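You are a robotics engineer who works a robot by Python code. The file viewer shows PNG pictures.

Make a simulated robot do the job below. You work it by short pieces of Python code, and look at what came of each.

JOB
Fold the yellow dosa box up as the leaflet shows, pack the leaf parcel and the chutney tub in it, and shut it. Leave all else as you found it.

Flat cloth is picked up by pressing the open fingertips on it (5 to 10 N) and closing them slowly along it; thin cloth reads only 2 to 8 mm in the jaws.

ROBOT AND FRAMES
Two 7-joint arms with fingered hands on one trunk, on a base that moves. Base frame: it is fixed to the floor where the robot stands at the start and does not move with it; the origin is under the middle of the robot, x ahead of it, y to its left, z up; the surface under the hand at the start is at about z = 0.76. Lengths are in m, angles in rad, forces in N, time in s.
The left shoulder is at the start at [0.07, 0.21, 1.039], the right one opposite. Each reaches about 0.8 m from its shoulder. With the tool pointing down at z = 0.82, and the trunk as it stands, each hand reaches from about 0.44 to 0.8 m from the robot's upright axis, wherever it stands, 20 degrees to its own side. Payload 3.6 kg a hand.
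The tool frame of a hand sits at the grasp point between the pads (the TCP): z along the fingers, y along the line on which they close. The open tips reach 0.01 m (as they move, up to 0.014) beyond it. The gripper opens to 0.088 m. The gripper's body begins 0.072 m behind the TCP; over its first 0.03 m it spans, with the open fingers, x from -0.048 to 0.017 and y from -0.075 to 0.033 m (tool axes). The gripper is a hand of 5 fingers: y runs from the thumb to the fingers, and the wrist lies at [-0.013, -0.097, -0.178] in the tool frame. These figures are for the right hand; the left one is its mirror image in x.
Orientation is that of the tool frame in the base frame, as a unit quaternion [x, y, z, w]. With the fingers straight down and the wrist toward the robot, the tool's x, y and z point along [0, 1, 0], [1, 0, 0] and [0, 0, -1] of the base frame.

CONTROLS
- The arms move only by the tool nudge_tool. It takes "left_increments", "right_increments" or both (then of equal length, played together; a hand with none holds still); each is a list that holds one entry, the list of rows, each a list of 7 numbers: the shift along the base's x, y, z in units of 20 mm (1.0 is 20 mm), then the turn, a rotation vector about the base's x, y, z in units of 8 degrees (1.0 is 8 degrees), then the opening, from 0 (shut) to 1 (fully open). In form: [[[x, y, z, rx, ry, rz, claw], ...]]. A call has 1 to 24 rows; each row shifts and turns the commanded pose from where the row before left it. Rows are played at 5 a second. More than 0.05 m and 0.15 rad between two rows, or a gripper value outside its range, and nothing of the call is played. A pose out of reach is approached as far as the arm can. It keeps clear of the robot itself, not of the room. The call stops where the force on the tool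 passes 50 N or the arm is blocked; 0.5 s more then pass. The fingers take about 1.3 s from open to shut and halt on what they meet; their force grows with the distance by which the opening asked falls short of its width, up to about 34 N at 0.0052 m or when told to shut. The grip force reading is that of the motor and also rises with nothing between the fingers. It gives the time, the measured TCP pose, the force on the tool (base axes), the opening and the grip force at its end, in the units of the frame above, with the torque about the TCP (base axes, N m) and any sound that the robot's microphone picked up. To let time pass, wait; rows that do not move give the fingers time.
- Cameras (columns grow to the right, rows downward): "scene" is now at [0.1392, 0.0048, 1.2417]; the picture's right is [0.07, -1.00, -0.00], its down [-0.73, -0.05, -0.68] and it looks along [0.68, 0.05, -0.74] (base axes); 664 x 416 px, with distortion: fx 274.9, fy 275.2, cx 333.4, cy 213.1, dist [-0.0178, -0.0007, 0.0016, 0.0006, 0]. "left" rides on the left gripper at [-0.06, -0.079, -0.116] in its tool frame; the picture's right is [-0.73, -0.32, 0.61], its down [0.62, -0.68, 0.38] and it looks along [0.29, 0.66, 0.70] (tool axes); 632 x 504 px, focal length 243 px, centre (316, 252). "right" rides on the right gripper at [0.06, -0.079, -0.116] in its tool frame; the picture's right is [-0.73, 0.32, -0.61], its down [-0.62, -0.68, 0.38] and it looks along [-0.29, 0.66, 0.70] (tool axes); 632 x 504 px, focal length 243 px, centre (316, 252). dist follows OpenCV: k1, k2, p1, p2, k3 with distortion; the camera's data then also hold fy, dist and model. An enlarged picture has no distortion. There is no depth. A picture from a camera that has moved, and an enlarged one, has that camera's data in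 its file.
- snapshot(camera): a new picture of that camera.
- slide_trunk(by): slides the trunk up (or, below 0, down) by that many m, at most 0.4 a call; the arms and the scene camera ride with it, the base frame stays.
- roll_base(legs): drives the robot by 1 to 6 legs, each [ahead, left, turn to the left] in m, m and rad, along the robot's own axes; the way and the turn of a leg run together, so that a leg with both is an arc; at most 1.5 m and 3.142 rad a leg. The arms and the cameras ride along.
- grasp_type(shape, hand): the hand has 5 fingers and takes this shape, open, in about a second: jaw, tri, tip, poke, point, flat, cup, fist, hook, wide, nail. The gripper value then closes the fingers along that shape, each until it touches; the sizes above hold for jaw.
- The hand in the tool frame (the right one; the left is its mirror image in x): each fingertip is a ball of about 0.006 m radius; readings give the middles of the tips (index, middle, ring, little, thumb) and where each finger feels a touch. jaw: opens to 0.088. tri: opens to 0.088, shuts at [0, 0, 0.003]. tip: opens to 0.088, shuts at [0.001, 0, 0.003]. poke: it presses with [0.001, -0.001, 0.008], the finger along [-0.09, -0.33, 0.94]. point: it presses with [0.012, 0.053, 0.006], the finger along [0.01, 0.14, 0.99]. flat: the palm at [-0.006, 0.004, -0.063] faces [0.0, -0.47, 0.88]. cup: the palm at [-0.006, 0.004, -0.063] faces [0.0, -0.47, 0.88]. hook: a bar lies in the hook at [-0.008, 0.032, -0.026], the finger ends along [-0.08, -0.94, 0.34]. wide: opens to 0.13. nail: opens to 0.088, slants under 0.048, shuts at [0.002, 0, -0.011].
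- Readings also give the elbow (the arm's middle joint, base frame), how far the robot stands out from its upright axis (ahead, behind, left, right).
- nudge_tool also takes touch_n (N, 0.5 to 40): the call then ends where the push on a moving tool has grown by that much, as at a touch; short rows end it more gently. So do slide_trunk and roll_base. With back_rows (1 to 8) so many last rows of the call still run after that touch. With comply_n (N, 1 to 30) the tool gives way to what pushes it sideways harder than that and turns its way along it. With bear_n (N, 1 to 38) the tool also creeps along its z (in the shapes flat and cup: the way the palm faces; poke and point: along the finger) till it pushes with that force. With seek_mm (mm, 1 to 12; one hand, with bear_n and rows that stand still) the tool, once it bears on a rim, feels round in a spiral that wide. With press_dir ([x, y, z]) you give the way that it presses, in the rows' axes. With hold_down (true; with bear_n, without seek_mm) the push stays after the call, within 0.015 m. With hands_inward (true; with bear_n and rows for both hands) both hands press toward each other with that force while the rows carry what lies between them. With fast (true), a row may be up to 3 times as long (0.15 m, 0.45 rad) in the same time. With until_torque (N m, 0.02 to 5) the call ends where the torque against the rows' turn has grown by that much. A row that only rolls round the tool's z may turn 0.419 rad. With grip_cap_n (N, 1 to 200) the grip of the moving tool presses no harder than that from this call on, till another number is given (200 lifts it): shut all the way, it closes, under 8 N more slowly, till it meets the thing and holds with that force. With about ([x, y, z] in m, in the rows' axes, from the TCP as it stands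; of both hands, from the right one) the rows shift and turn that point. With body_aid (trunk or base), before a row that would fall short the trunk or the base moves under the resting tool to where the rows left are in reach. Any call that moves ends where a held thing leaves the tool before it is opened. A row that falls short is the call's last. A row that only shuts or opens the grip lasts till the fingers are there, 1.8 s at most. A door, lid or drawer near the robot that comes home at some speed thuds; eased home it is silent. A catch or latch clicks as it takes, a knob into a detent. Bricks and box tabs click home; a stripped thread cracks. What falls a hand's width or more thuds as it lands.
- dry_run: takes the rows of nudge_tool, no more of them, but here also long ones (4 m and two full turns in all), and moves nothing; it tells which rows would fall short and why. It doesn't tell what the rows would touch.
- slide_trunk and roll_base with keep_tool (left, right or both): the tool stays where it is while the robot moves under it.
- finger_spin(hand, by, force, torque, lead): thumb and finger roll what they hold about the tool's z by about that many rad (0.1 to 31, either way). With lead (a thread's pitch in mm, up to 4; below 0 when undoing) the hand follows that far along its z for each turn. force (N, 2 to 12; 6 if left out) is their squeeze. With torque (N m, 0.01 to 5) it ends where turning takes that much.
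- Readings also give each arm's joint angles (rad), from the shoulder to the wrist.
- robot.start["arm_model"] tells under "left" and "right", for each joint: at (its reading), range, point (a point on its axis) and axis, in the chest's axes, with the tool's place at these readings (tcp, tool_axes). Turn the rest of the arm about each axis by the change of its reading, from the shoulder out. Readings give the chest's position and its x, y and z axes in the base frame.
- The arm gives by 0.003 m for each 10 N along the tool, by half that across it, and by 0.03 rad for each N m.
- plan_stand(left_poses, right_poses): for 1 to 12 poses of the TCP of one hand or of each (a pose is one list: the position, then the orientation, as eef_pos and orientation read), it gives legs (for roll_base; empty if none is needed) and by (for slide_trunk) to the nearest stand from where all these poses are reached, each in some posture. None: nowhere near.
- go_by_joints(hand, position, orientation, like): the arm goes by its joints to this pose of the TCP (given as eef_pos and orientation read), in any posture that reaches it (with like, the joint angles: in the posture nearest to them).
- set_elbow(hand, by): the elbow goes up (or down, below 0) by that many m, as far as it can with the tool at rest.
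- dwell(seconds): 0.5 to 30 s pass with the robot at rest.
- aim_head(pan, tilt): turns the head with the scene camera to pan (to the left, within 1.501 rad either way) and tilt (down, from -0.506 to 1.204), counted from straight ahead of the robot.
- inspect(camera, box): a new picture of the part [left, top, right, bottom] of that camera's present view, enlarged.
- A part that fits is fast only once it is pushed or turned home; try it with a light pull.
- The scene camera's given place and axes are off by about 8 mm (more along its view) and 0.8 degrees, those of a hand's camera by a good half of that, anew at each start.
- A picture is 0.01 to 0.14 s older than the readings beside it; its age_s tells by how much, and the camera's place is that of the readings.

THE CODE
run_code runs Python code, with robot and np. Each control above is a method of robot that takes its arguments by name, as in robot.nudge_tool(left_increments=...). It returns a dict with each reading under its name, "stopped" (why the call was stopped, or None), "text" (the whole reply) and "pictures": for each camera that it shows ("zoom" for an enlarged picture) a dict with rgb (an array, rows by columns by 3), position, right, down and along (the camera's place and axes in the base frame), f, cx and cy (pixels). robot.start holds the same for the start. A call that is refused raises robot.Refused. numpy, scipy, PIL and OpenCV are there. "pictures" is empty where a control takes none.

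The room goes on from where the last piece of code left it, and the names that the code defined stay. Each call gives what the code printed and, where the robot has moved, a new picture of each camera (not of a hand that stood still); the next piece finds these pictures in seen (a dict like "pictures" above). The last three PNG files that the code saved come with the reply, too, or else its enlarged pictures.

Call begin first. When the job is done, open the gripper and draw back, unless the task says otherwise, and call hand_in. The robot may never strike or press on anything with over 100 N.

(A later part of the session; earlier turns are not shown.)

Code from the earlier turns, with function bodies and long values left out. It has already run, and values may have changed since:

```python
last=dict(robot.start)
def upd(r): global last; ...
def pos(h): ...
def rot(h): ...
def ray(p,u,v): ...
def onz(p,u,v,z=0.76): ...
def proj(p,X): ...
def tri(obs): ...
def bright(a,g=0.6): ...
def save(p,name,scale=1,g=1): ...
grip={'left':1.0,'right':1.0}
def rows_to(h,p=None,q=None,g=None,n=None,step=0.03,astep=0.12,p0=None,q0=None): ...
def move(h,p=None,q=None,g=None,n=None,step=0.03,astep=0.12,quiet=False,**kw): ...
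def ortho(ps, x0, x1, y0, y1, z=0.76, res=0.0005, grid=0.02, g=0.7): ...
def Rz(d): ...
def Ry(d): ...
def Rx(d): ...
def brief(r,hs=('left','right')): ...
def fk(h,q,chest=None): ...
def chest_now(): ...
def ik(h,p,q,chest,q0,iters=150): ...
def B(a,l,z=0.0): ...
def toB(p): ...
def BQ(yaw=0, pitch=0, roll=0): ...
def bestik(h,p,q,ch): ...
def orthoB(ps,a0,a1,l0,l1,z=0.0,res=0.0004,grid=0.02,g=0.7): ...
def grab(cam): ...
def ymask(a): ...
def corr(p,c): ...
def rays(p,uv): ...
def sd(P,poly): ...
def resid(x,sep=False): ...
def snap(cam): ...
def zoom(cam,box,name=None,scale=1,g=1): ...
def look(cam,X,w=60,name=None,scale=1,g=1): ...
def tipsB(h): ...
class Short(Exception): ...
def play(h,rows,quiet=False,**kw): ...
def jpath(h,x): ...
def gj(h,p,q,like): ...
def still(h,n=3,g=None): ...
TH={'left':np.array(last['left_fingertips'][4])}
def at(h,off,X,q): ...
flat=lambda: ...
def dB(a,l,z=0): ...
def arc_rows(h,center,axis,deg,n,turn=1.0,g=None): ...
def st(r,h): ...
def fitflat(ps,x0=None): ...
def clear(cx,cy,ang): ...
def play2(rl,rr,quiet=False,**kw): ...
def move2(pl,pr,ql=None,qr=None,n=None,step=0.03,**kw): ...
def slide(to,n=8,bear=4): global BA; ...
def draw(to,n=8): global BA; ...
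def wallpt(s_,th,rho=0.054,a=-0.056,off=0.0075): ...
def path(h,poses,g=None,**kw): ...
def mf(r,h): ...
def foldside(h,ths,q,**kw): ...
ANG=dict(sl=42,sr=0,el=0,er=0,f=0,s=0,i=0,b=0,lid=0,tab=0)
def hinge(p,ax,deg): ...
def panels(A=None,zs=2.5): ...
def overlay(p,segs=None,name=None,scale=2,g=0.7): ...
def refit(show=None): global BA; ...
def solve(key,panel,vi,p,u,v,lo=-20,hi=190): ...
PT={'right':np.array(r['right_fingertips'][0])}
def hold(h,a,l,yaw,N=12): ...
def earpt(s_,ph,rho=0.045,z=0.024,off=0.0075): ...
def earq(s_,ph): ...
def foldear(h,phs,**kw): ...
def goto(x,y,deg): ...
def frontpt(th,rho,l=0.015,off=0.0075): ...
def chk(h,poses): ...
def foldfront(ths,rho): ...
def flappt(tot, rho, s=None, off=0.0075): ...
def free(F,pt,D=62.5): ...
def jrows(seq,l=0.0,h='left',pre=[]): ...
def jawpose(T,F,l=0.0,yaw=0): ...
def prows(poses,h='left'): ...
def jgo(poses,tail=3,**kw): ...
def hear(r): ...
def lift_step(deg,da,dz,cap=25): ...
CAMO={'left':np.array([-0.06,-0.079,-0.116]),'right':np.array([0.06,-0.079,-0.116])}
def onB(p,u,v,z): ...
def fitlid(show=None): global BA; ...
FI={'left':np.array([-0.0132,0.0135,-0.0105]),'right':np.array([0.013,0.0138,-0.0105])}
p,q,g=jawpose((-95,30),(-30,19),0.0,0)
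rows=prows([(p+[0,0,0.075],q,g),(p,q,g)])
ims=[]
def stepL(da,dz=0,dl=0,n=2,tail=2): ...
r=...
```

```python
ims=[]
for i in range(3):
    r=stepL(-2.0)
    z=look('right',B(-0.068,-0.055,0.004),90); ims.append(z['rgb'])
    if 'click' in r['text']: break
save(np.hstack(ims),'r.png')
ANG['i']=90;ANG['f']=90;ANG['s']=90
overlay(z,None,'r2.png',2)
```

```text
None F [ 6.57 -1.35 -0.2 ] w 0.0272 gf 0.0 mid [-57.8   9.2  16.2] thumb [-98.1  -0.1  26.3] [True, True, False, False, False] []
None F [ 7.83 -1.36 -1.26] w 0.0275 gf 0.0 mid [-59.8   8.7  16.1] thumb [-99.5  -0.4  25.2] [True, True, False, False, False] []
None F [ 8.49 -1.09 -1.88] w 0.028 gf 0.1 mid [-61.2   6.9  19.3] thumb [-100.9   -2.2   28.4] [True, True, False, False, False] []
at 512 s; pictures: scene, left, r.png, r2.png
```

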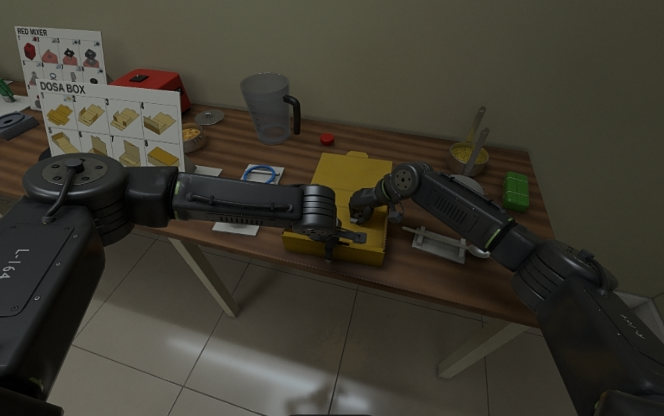

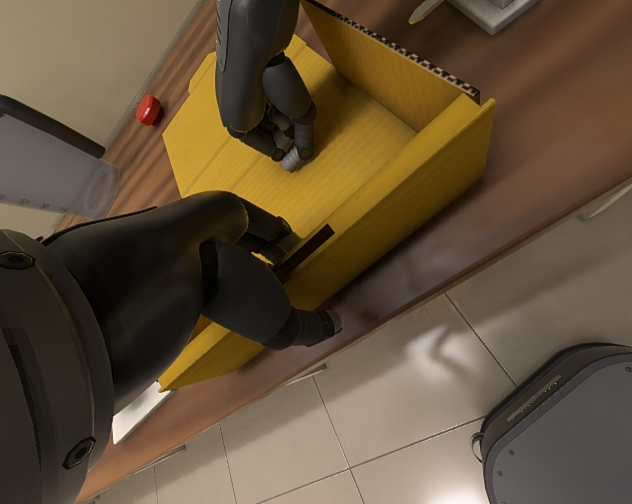

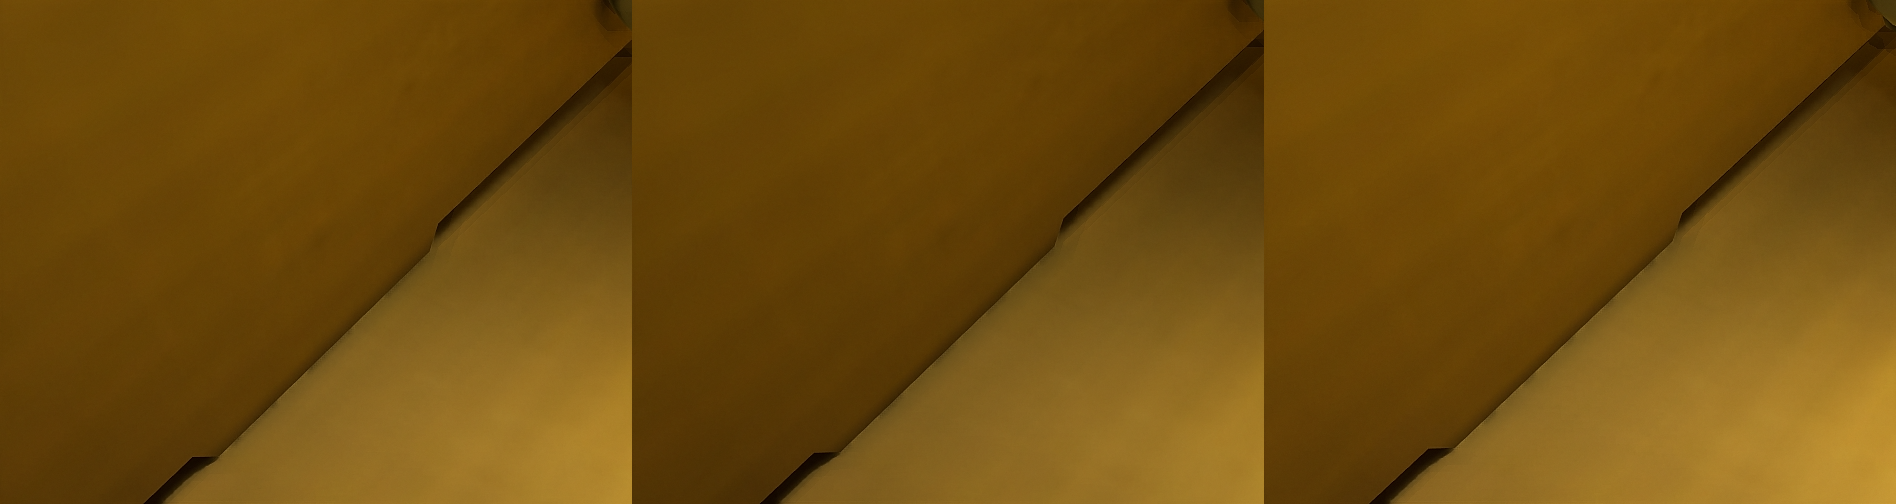

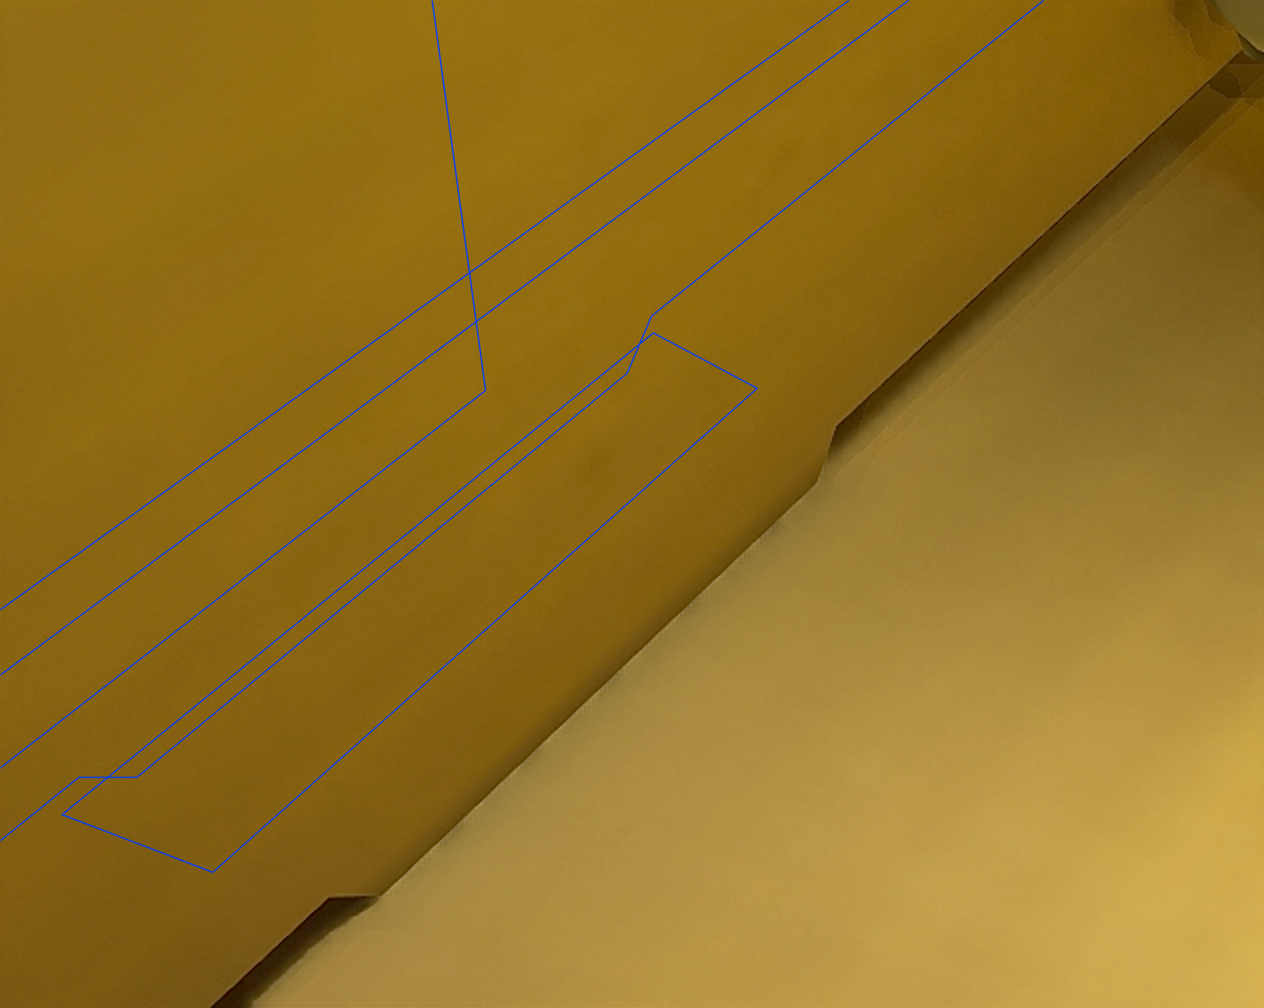

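```python
r=play('right',still('right',5),bear_n=22,hold_down=True,press_dir=[0,0,-1])
ims=[]
for i in range(3):
    r=stepL(-2.0); print(r['right_eef_pos'],r['right_mean force'])
    z=look('right',B(-0.068,-0.055,0.004),90); ims.append(z['rgb'])
    if 'click' in r['text']: break
save(np.hstack(ims),'r.png')
overlay(z,None,'r2.png',2)
```

```text
t=513.4 stop=None
 right p=[0.5446 0.013  0.7516] q=[ 0.103  0.995  0.01  -0.001] F=[-6.7, -4.7, 21.6] w=0.0806 gf=0.0
  | left_mean force: [8.53, -0.06, -1.9]
  | left_touch: [[-0.0055, 0.016, 0.0044], [0.0096, 0.0158, 0.0037], -, -, -]
  | right_mean force: [-5.28, -2.85, 20.04]
  | right_still pressing with: 22
  | right_touch: [-, -, -, -, [0.0125, 0.0138, -0.0104]]
None F [ 9.52 -1.61 -1.06] w 0.0277 gf 0.1 mid [-64.4   8.6  17.8] thumb [-104.4   -1.1   27.3] [True, True, False, False, False] []
[0.5444, 0.0132, 0.7512] [-7.18, -2.7, 20.62]
None F [ 9.65 -0.26 -1.67] w 0.0277 gf 0.0 mid [-66.4   9.2  18.3] thumb [-106.    -0.2   26.9] [True, True, False, False, False] []
[0.5444, 0.0131, 0.7516] [-6.99, -2.91, 21.95]
None F [10.84  0.19 -1.34] w 0.0272 gf 0.1 mid [-66.2   8.9  18.2] thumb [-106.9   -0.8   27.4] [True, True, True, False, False] []
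[0.5442, 0.0134, 0.7518] [-7.63, -2.76, 22.38]
at 517 s; pictures: scene, left, r.png, r2.png
```

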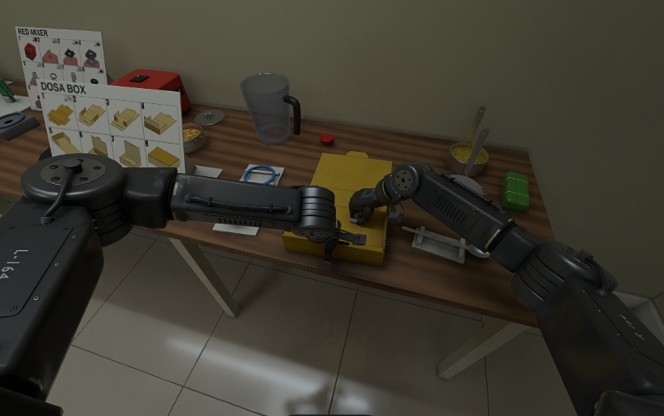

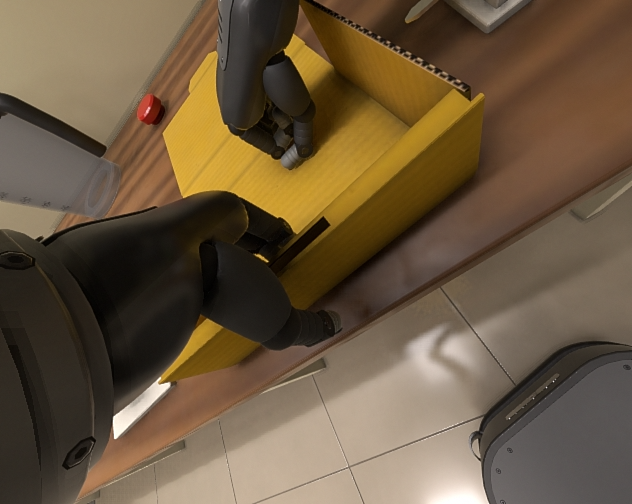

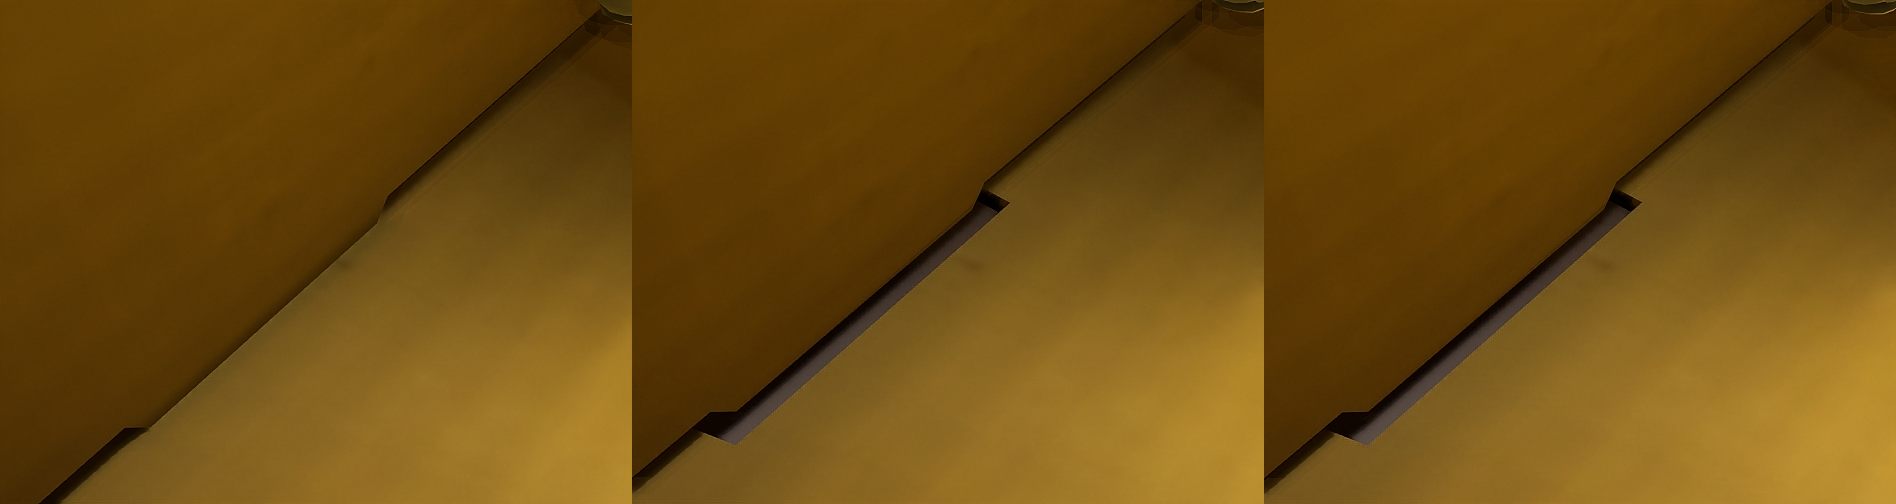

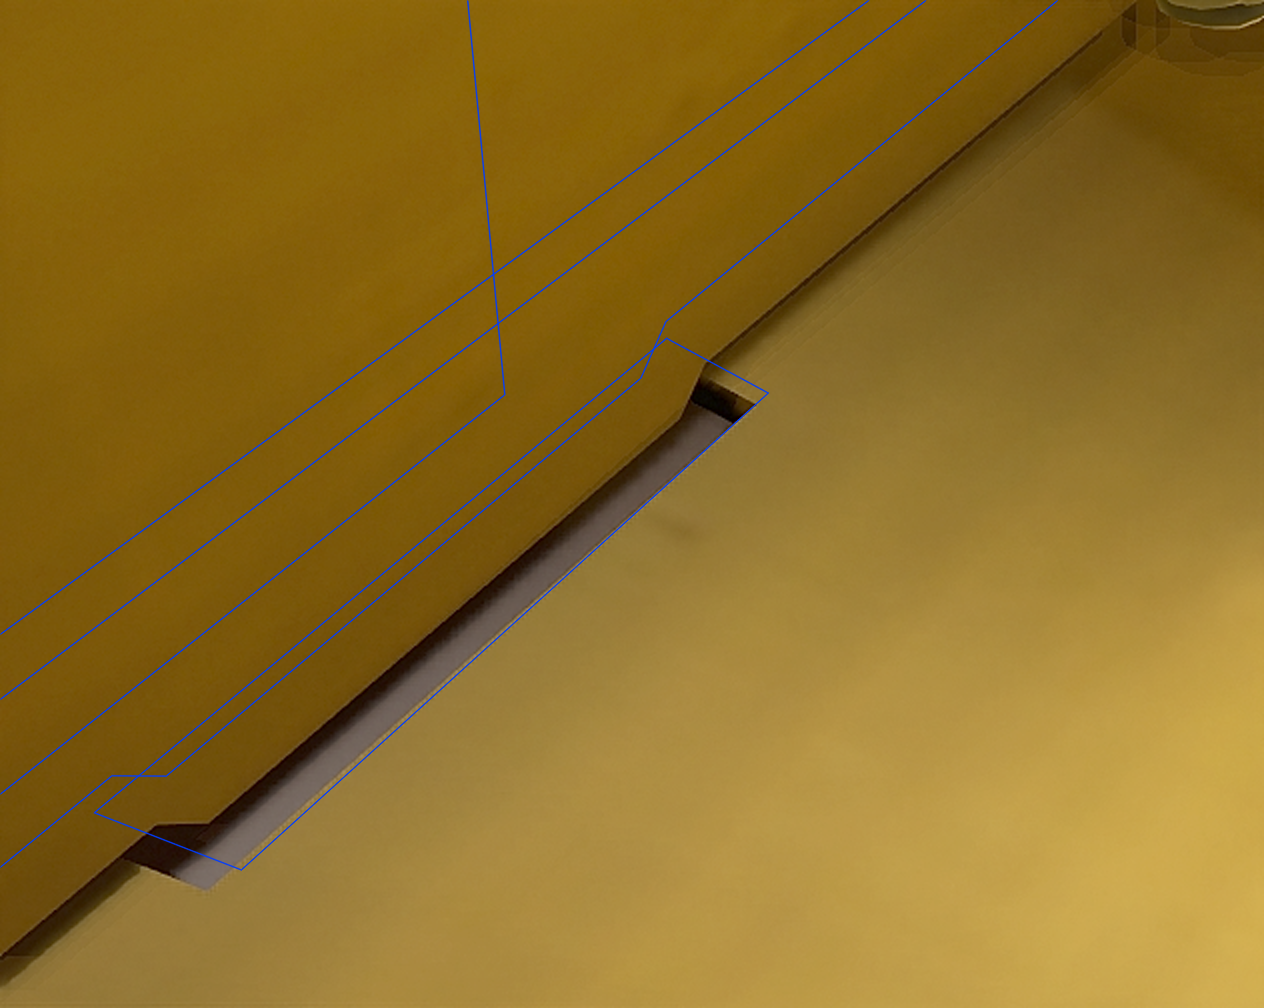

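```python
print([k for k in last.keys()][-8:])
ims=[]
for da,dz in ((0,-3),(2.5,-1),(2.5,0)):
    r=stepL(da,dz,n=3); print([l for l in r['text'].split('\n') if not any(l.startswith(k) for k in ('left','right','time','trunk','robot','stands','chest','head'))])
    z=look('right',B(-0.068,-0.055,0.004),70); ims.append(z['rgb'])
save(np.hstack(ims),'r.png',1,0.7)
```

```text
['stopped in row 10 (left hand)', 'left_touch', 'left_still pressing with', 'stopped in row 6 (left hand)', 'stopped in row 6 (right hand)', 'stopped in row 7 (right hand)', 'stopped in row 11 (left hand)', 'stopped in row 4 (left hand)']
None F [14.7   0.56  0.67] w 0.0277 gf 0.0 mid [-66.9   9.5  17.8] thumb [-106.9    0.1   27. ] [True, True, True, False, False] []
[]
None F [11.39 -0.5   2.68] w 0.0258 gf 0.0 mid [-65.6   9.3  18.1] thumb [-105.1   -0.1   26.1] [True, True, False, False, False] []
[]
None F [ 6.45 -1.54  2.71] w 0.0261 gf 0.0 mid [-64.8   8.4  15.1] thumb [-103.1   -0.8   24.3] [True, True, False, False, False] []
[]
at 522 s; pictures: scene, r.png
```

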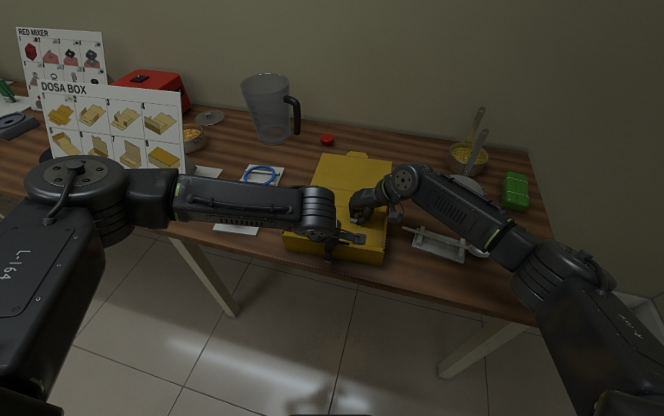

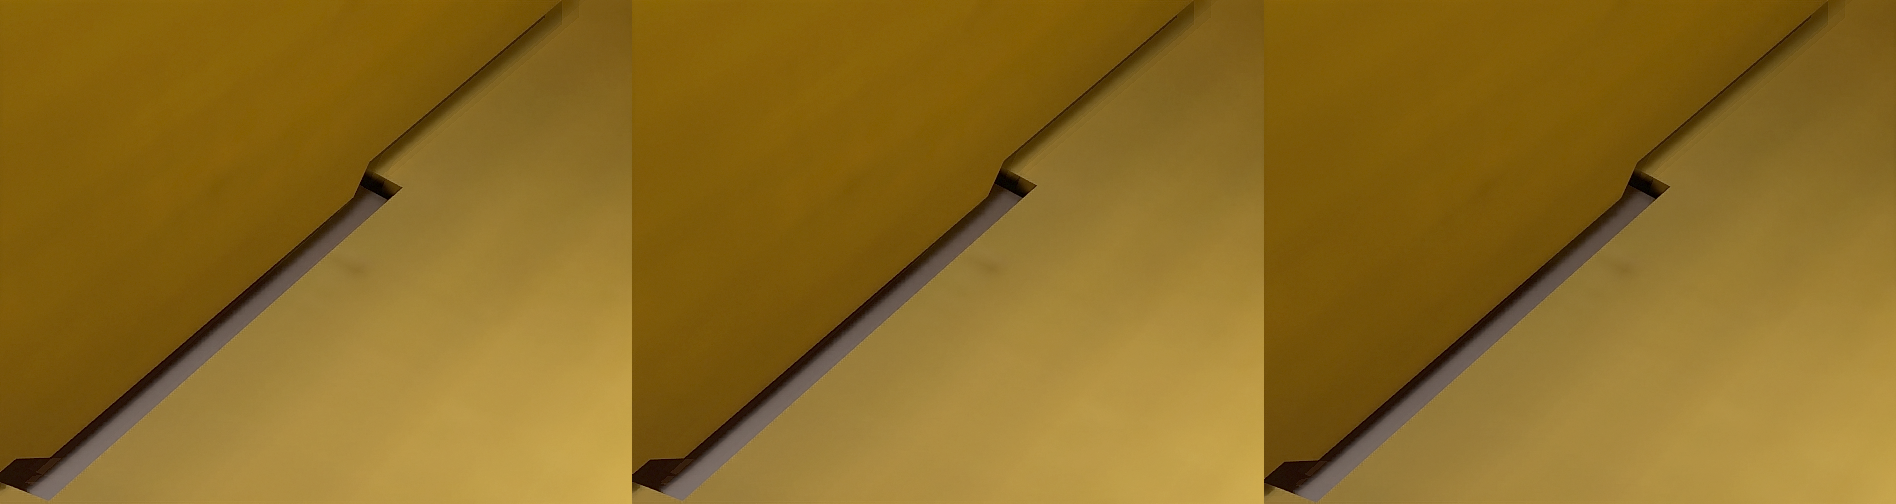

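```python
ims=[]
for da,dz in ((2,0),(2,0),(2,0),(2,0)):
    r=stepL(da,dz,n=3); print([l for l in r['text'].split('\n') if not any(l.startswith(k) for k in ('left','right','time','trunk','robot','stands','chest','head'))])
    z=look('right',B(-0.068,-0.055,0.004),70); ims.append(z['rgb'])
save(np.vstack([np.hstack(ims[:2]),np.hstack(ims[2:])]),'r.png',1,0.7)
```

```text
None F [ 2.17 -0.24  0.89] w 0.026 gf 0.1 mid [-64.9  10.2  11.9] thumb [-103.4   -0.1   22.1] [True, True, False, False, False] []
[]
None F [0.44 0.09 0.17] w 0.0268 gf 0.1 mid [-62.4   7.8  14.4] thumb [-102.5   -1.8   23.9] [] []
[]
None F [ 0.18 -0.38  0.01] w 0.0269 gf 0.1 mid [-60.4  12.1  13.3] thumb [-99.2   0.8  23. ] [] []
[]
None F [0.09 0.13 0.21] w 0.0269 gf 0.2 mid [-57.2  11.3  13.1] thumb [-96.    0.1  22.8] [] []
[]
at 526 s; pictures: scene, left, r.png
```

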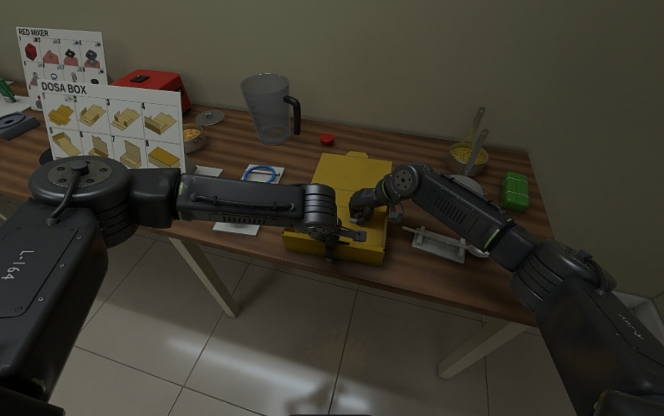

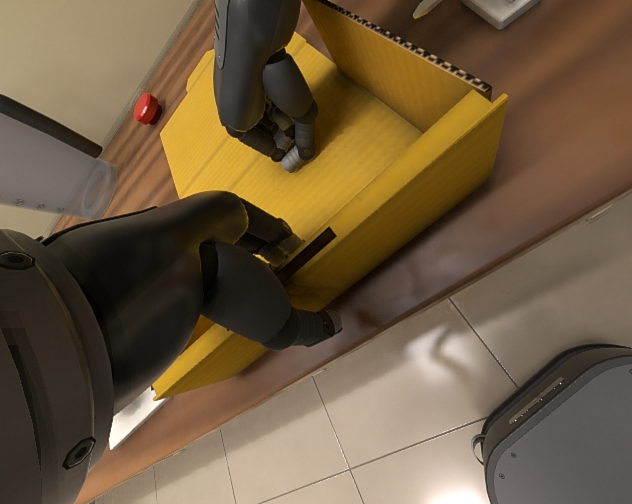

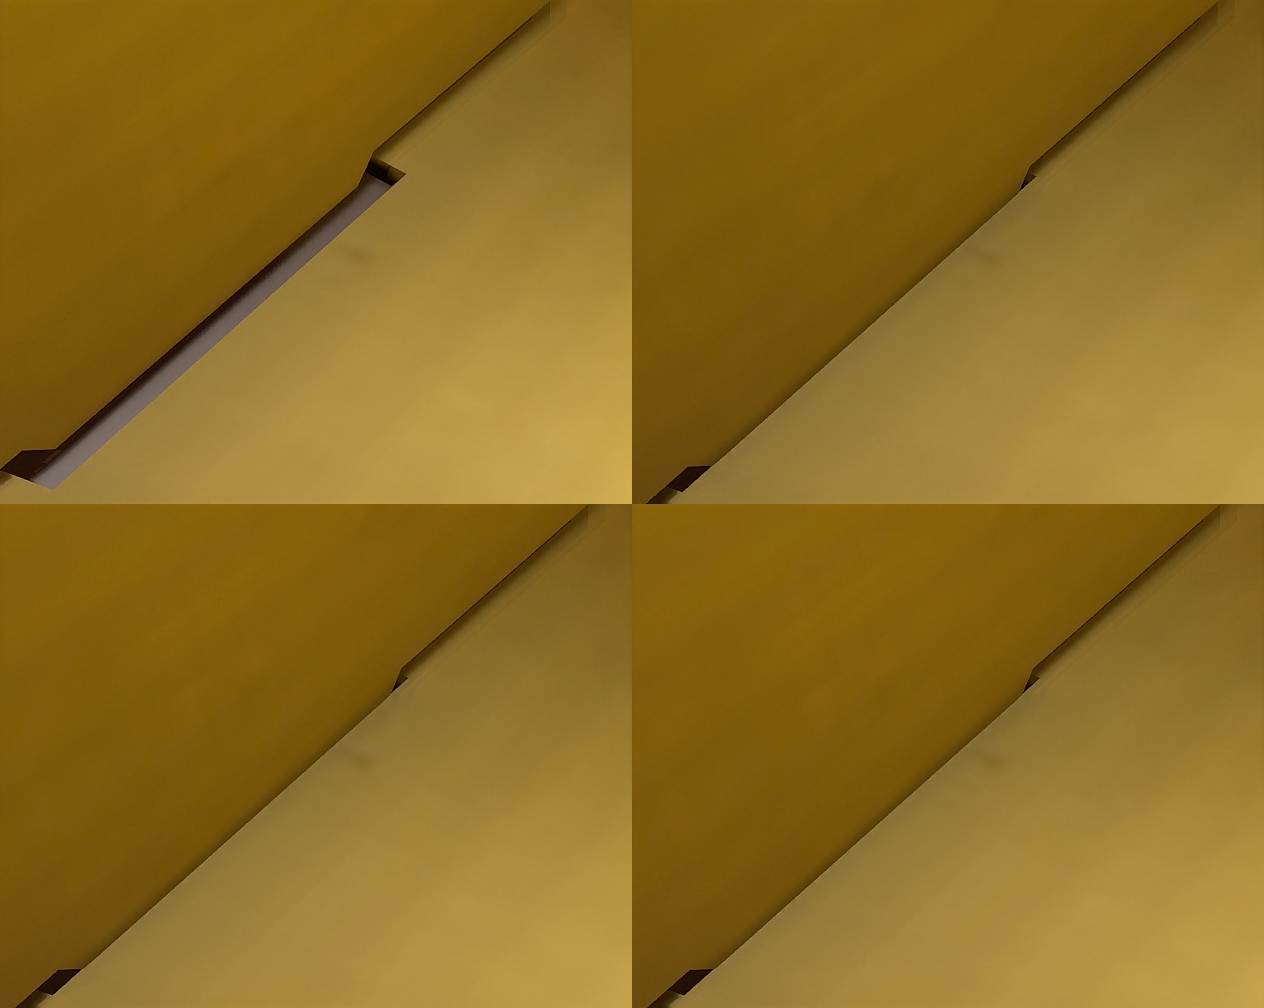

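```python
r=move('left',pos('left')+dB(0.004,0,0),g=0.55,n=3,quiet=True)
r=move('left',pos('left')+[0,0,0.085],quiet=True)
z=look('right',B(-0.068,0.06,0.004),50,'r.png',2,0.7)
z2=look('left',B(-0.07,-0.03,0.04),200); overlay(z2,None,'l.png',2)
```

```text
at 529 s; pictures: scene, left, r.png, l.png
```

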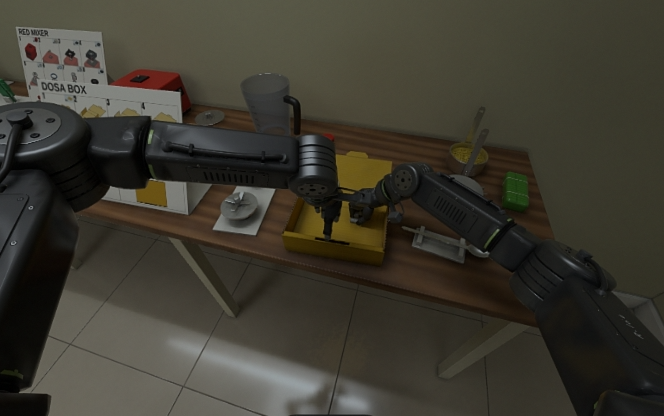

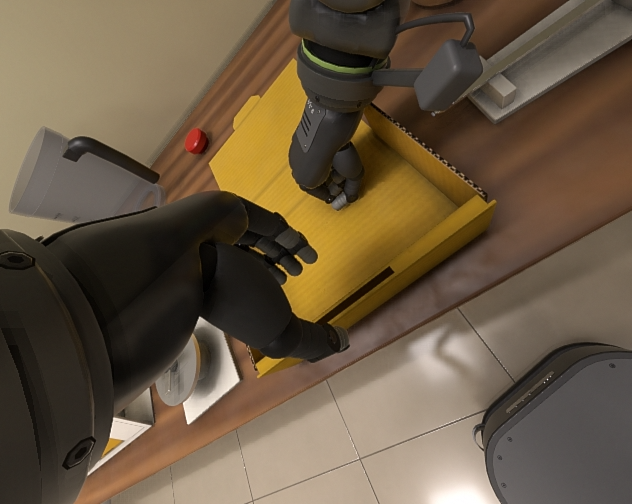

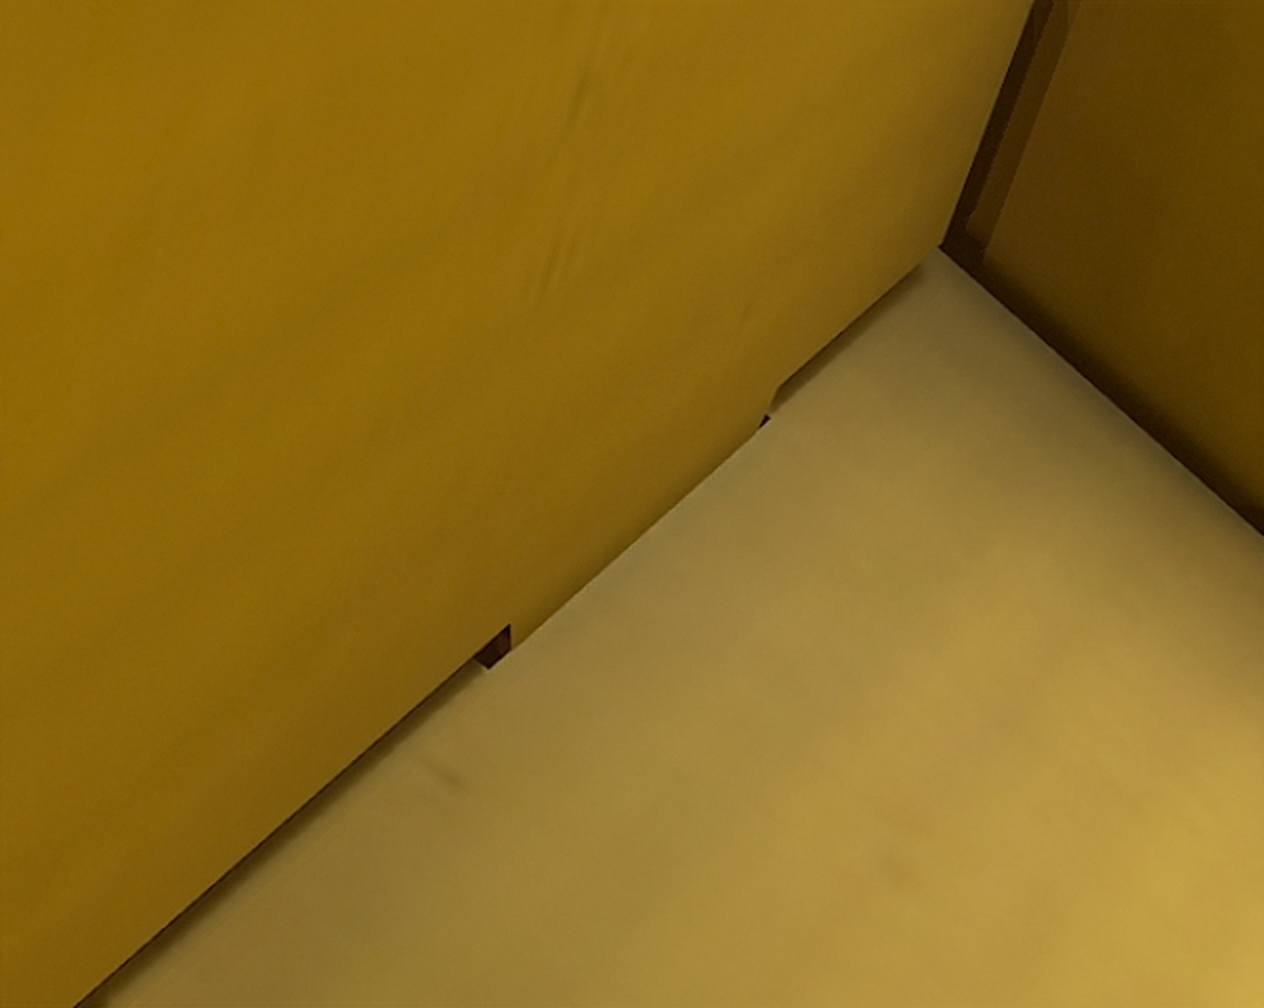

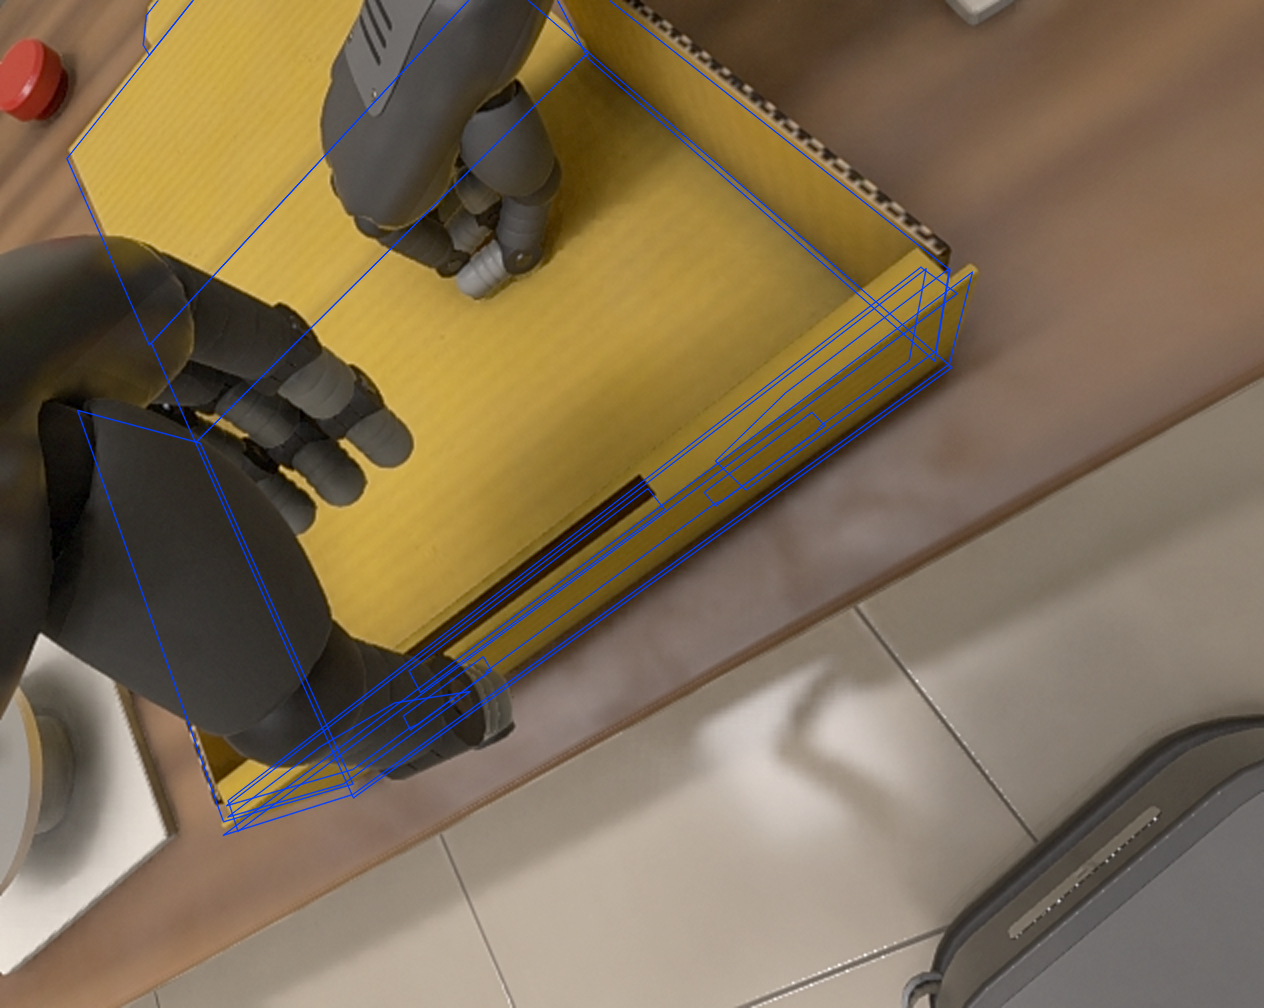

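```python
def extra(r): return [l for l in r['text'].split('\n') if not any(l.startswith(k) for k in ('left','right','time','trunk','robot','stands','chest','head'))]
r=move('left',[0.413,0.137,0.87],BQ(-10),quiet=True)
r=upd(robot.grasp_type(shape='fist',hand='left')); grip['left']=1
r=move('left',[0.413,0.137,0.825],quiet=True)
ims=[look('right',B(-0.068,-0.055,0.004),70)['rgb']]
r=move('left',[0.413,0.137,0.808],n=8,touch_n=3); print(tipsB('left')[4],extra(r))
ims.append(look('right',B(-0.068,-0.055,0.004),70)['rgb'])
r=play('left',still('left',8),bear_n=12,press_dir=[0,0,-1]); print(tipsB('left')[4],extra(r))
ims.append(look('right',B(-0.068,-0.055,0.004),70)['rgb'])
save(np.hstack(ims),'r.png',1,0.7)
```

```text
t=535.3 stop=stopped in row 8 (left hand): the force on the tool changed by as much as was asked; the commanded pose now lies on the row's line, as far along as the tool got
 left p=[0.4116 0.1377 0.8144] q=[ 0.766  0.643 -0.001  0.001] F=[-0.5, 0.2, 2.2] w=0.0808 gf=0.0
  | left_touch: [-, -, -, -, [-0.0142, 0.0153, -0.01]]
  | right_still pressing with: 22
  | right_touch: [-, -, -, -, [0.0126, 0.0142, -0.0109]]
  | heard: click, click
  | stopped in row 8 (left hand): the force on the tool changed by as much as was asked; the commanded pose now lies on the row's line, as far along as the tool got
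[-72.5155  56.078   69.9525] ['heard: click, click', "stopped in row 8 (left hand): the force on the tool changed by as much as was asked; the commanded pose now lies on the row's line, as far along as the tool got"]
t=537.5 stop=None
 left p=[0.414  0.1372 0.8131] q=[0.767 0.642 0.    0.007] F=[0.5, 2.1, 12.8] w=0.0808 gf=0.0
  | left_mean force: [-0.25, 0.73, 9.02]
  | left_touch: [-, -, -, -, [-0.0124, 0.0154, -0.0118]]
  | right_mean force: [-3.09, -2.53, 22.55]
  | right_still pressing with: 22
  | right_touch: [-, -, -, -, [0.013, 0.0141, -0.0111]]
[-69.2498  57.2183  69.2155] []
at 538 s; pictures: scene, left, r.png
```

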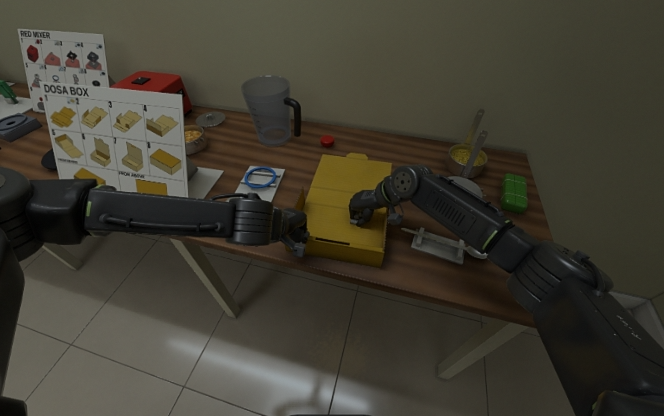

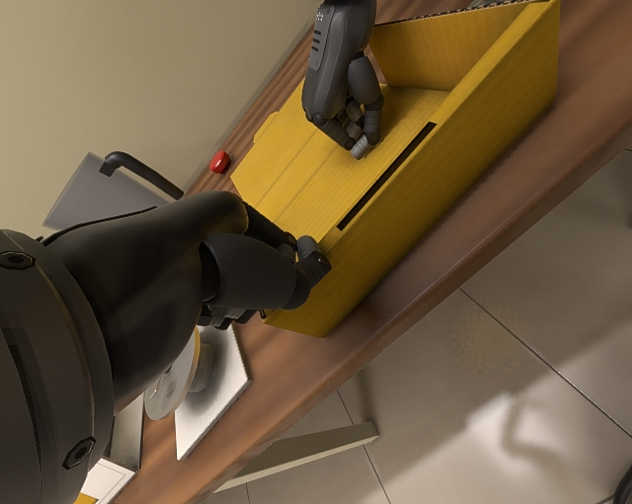

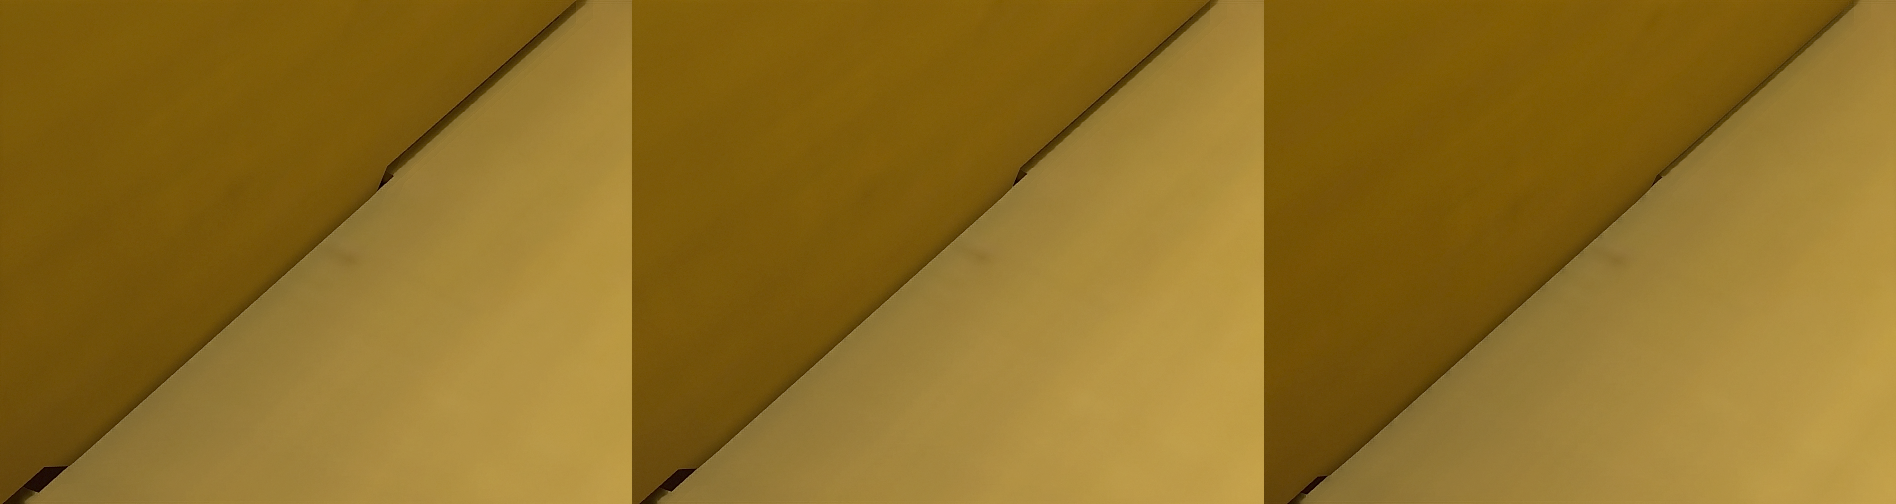

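```python
r=move('left',pos('left')+[0,0,0.06],step=0.015,quiet=True); print(extra(r))
r=move('right',pos('right')+[0,0,0.03],step=0.015,quiet=True); print(extra(r))
look('right',B(-0.068,-0.02,0.004),150,'r.png',2,0.7)
fitlid()
print(PT,TH,FI,CAMO)
print([ (j['range']) for j in robot.start['arm_model']['right']['joints']] if 'joints' in robot.start['arm_model']['right'] else robot.start['arm_model']['right'])
```

```text
[]
[]
fit [ 0.498   0.0627 -0.4367] 43.40616833635268
{'right': array([ 0.0125,  0.0556, -0.0009]), 'left': array([-0.0113,  0.0544, -0.0009])} {'left': array([ 0.    , -0.0293, -0.0107]), 'right': array([ 0.0003, -0.0295, -0.0108])} {'left': array([-0.0132,  0.0135, -0.0105]), 'right': array([ 0.013 ,  0.0138, -0.0105])} {'left': array([-0.06 , -0.079, -0.116]), 'right': array([ 0.06 , -0.079, -0.116])}
{'at': [0.27978, 1.91253, -0.14643, 2.18306, 1.54531, -0.95801, 0.65939], 'range': [[-1.15192, 2.96706], [-0.40143, 2.56563], [-2.56563, 2.56563], [0.03491, 2.51327], [-2.86234, 2.86234], [-1.41372, 1.41372], [-3.00197, 3.00197]], 'point': [[0.0677, -0.1416, 0.0004], [0.0677, -0.2096, 0.0004], [0.0591, -0.2962, 0.0301], [0.0678, -0.4999, 0.1036], [0.1625, -0.4765, 0.1073], [0.3333, -0.3772, 0.0938], [0.3665, -0.3772, 0.05]], 'axis': [[0.0, -1.0, 0.0007], [-0.9605, -0.0002, -0.2783], [-0.0933, -0.942, 0.3225], [-0.1192, 0.3322, 0.9357], [0.8625, 0.5015, -0.0681], [0.4886, -0.7901, 0.3701], [0.6039, 0.0001, -0.7971]], 'slides': [False, False, False, False, False, False, False], 'tcp': [0.4307, -0.3646, -0.0838], 'tool_axes': [[-0.0003, 1.0, -0.0001], [1.0, 0.0003, 0.0026], [0.0026, -0.0001, -1.0]]}
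at 540 s; pictures: scene, right, left, r.png
```

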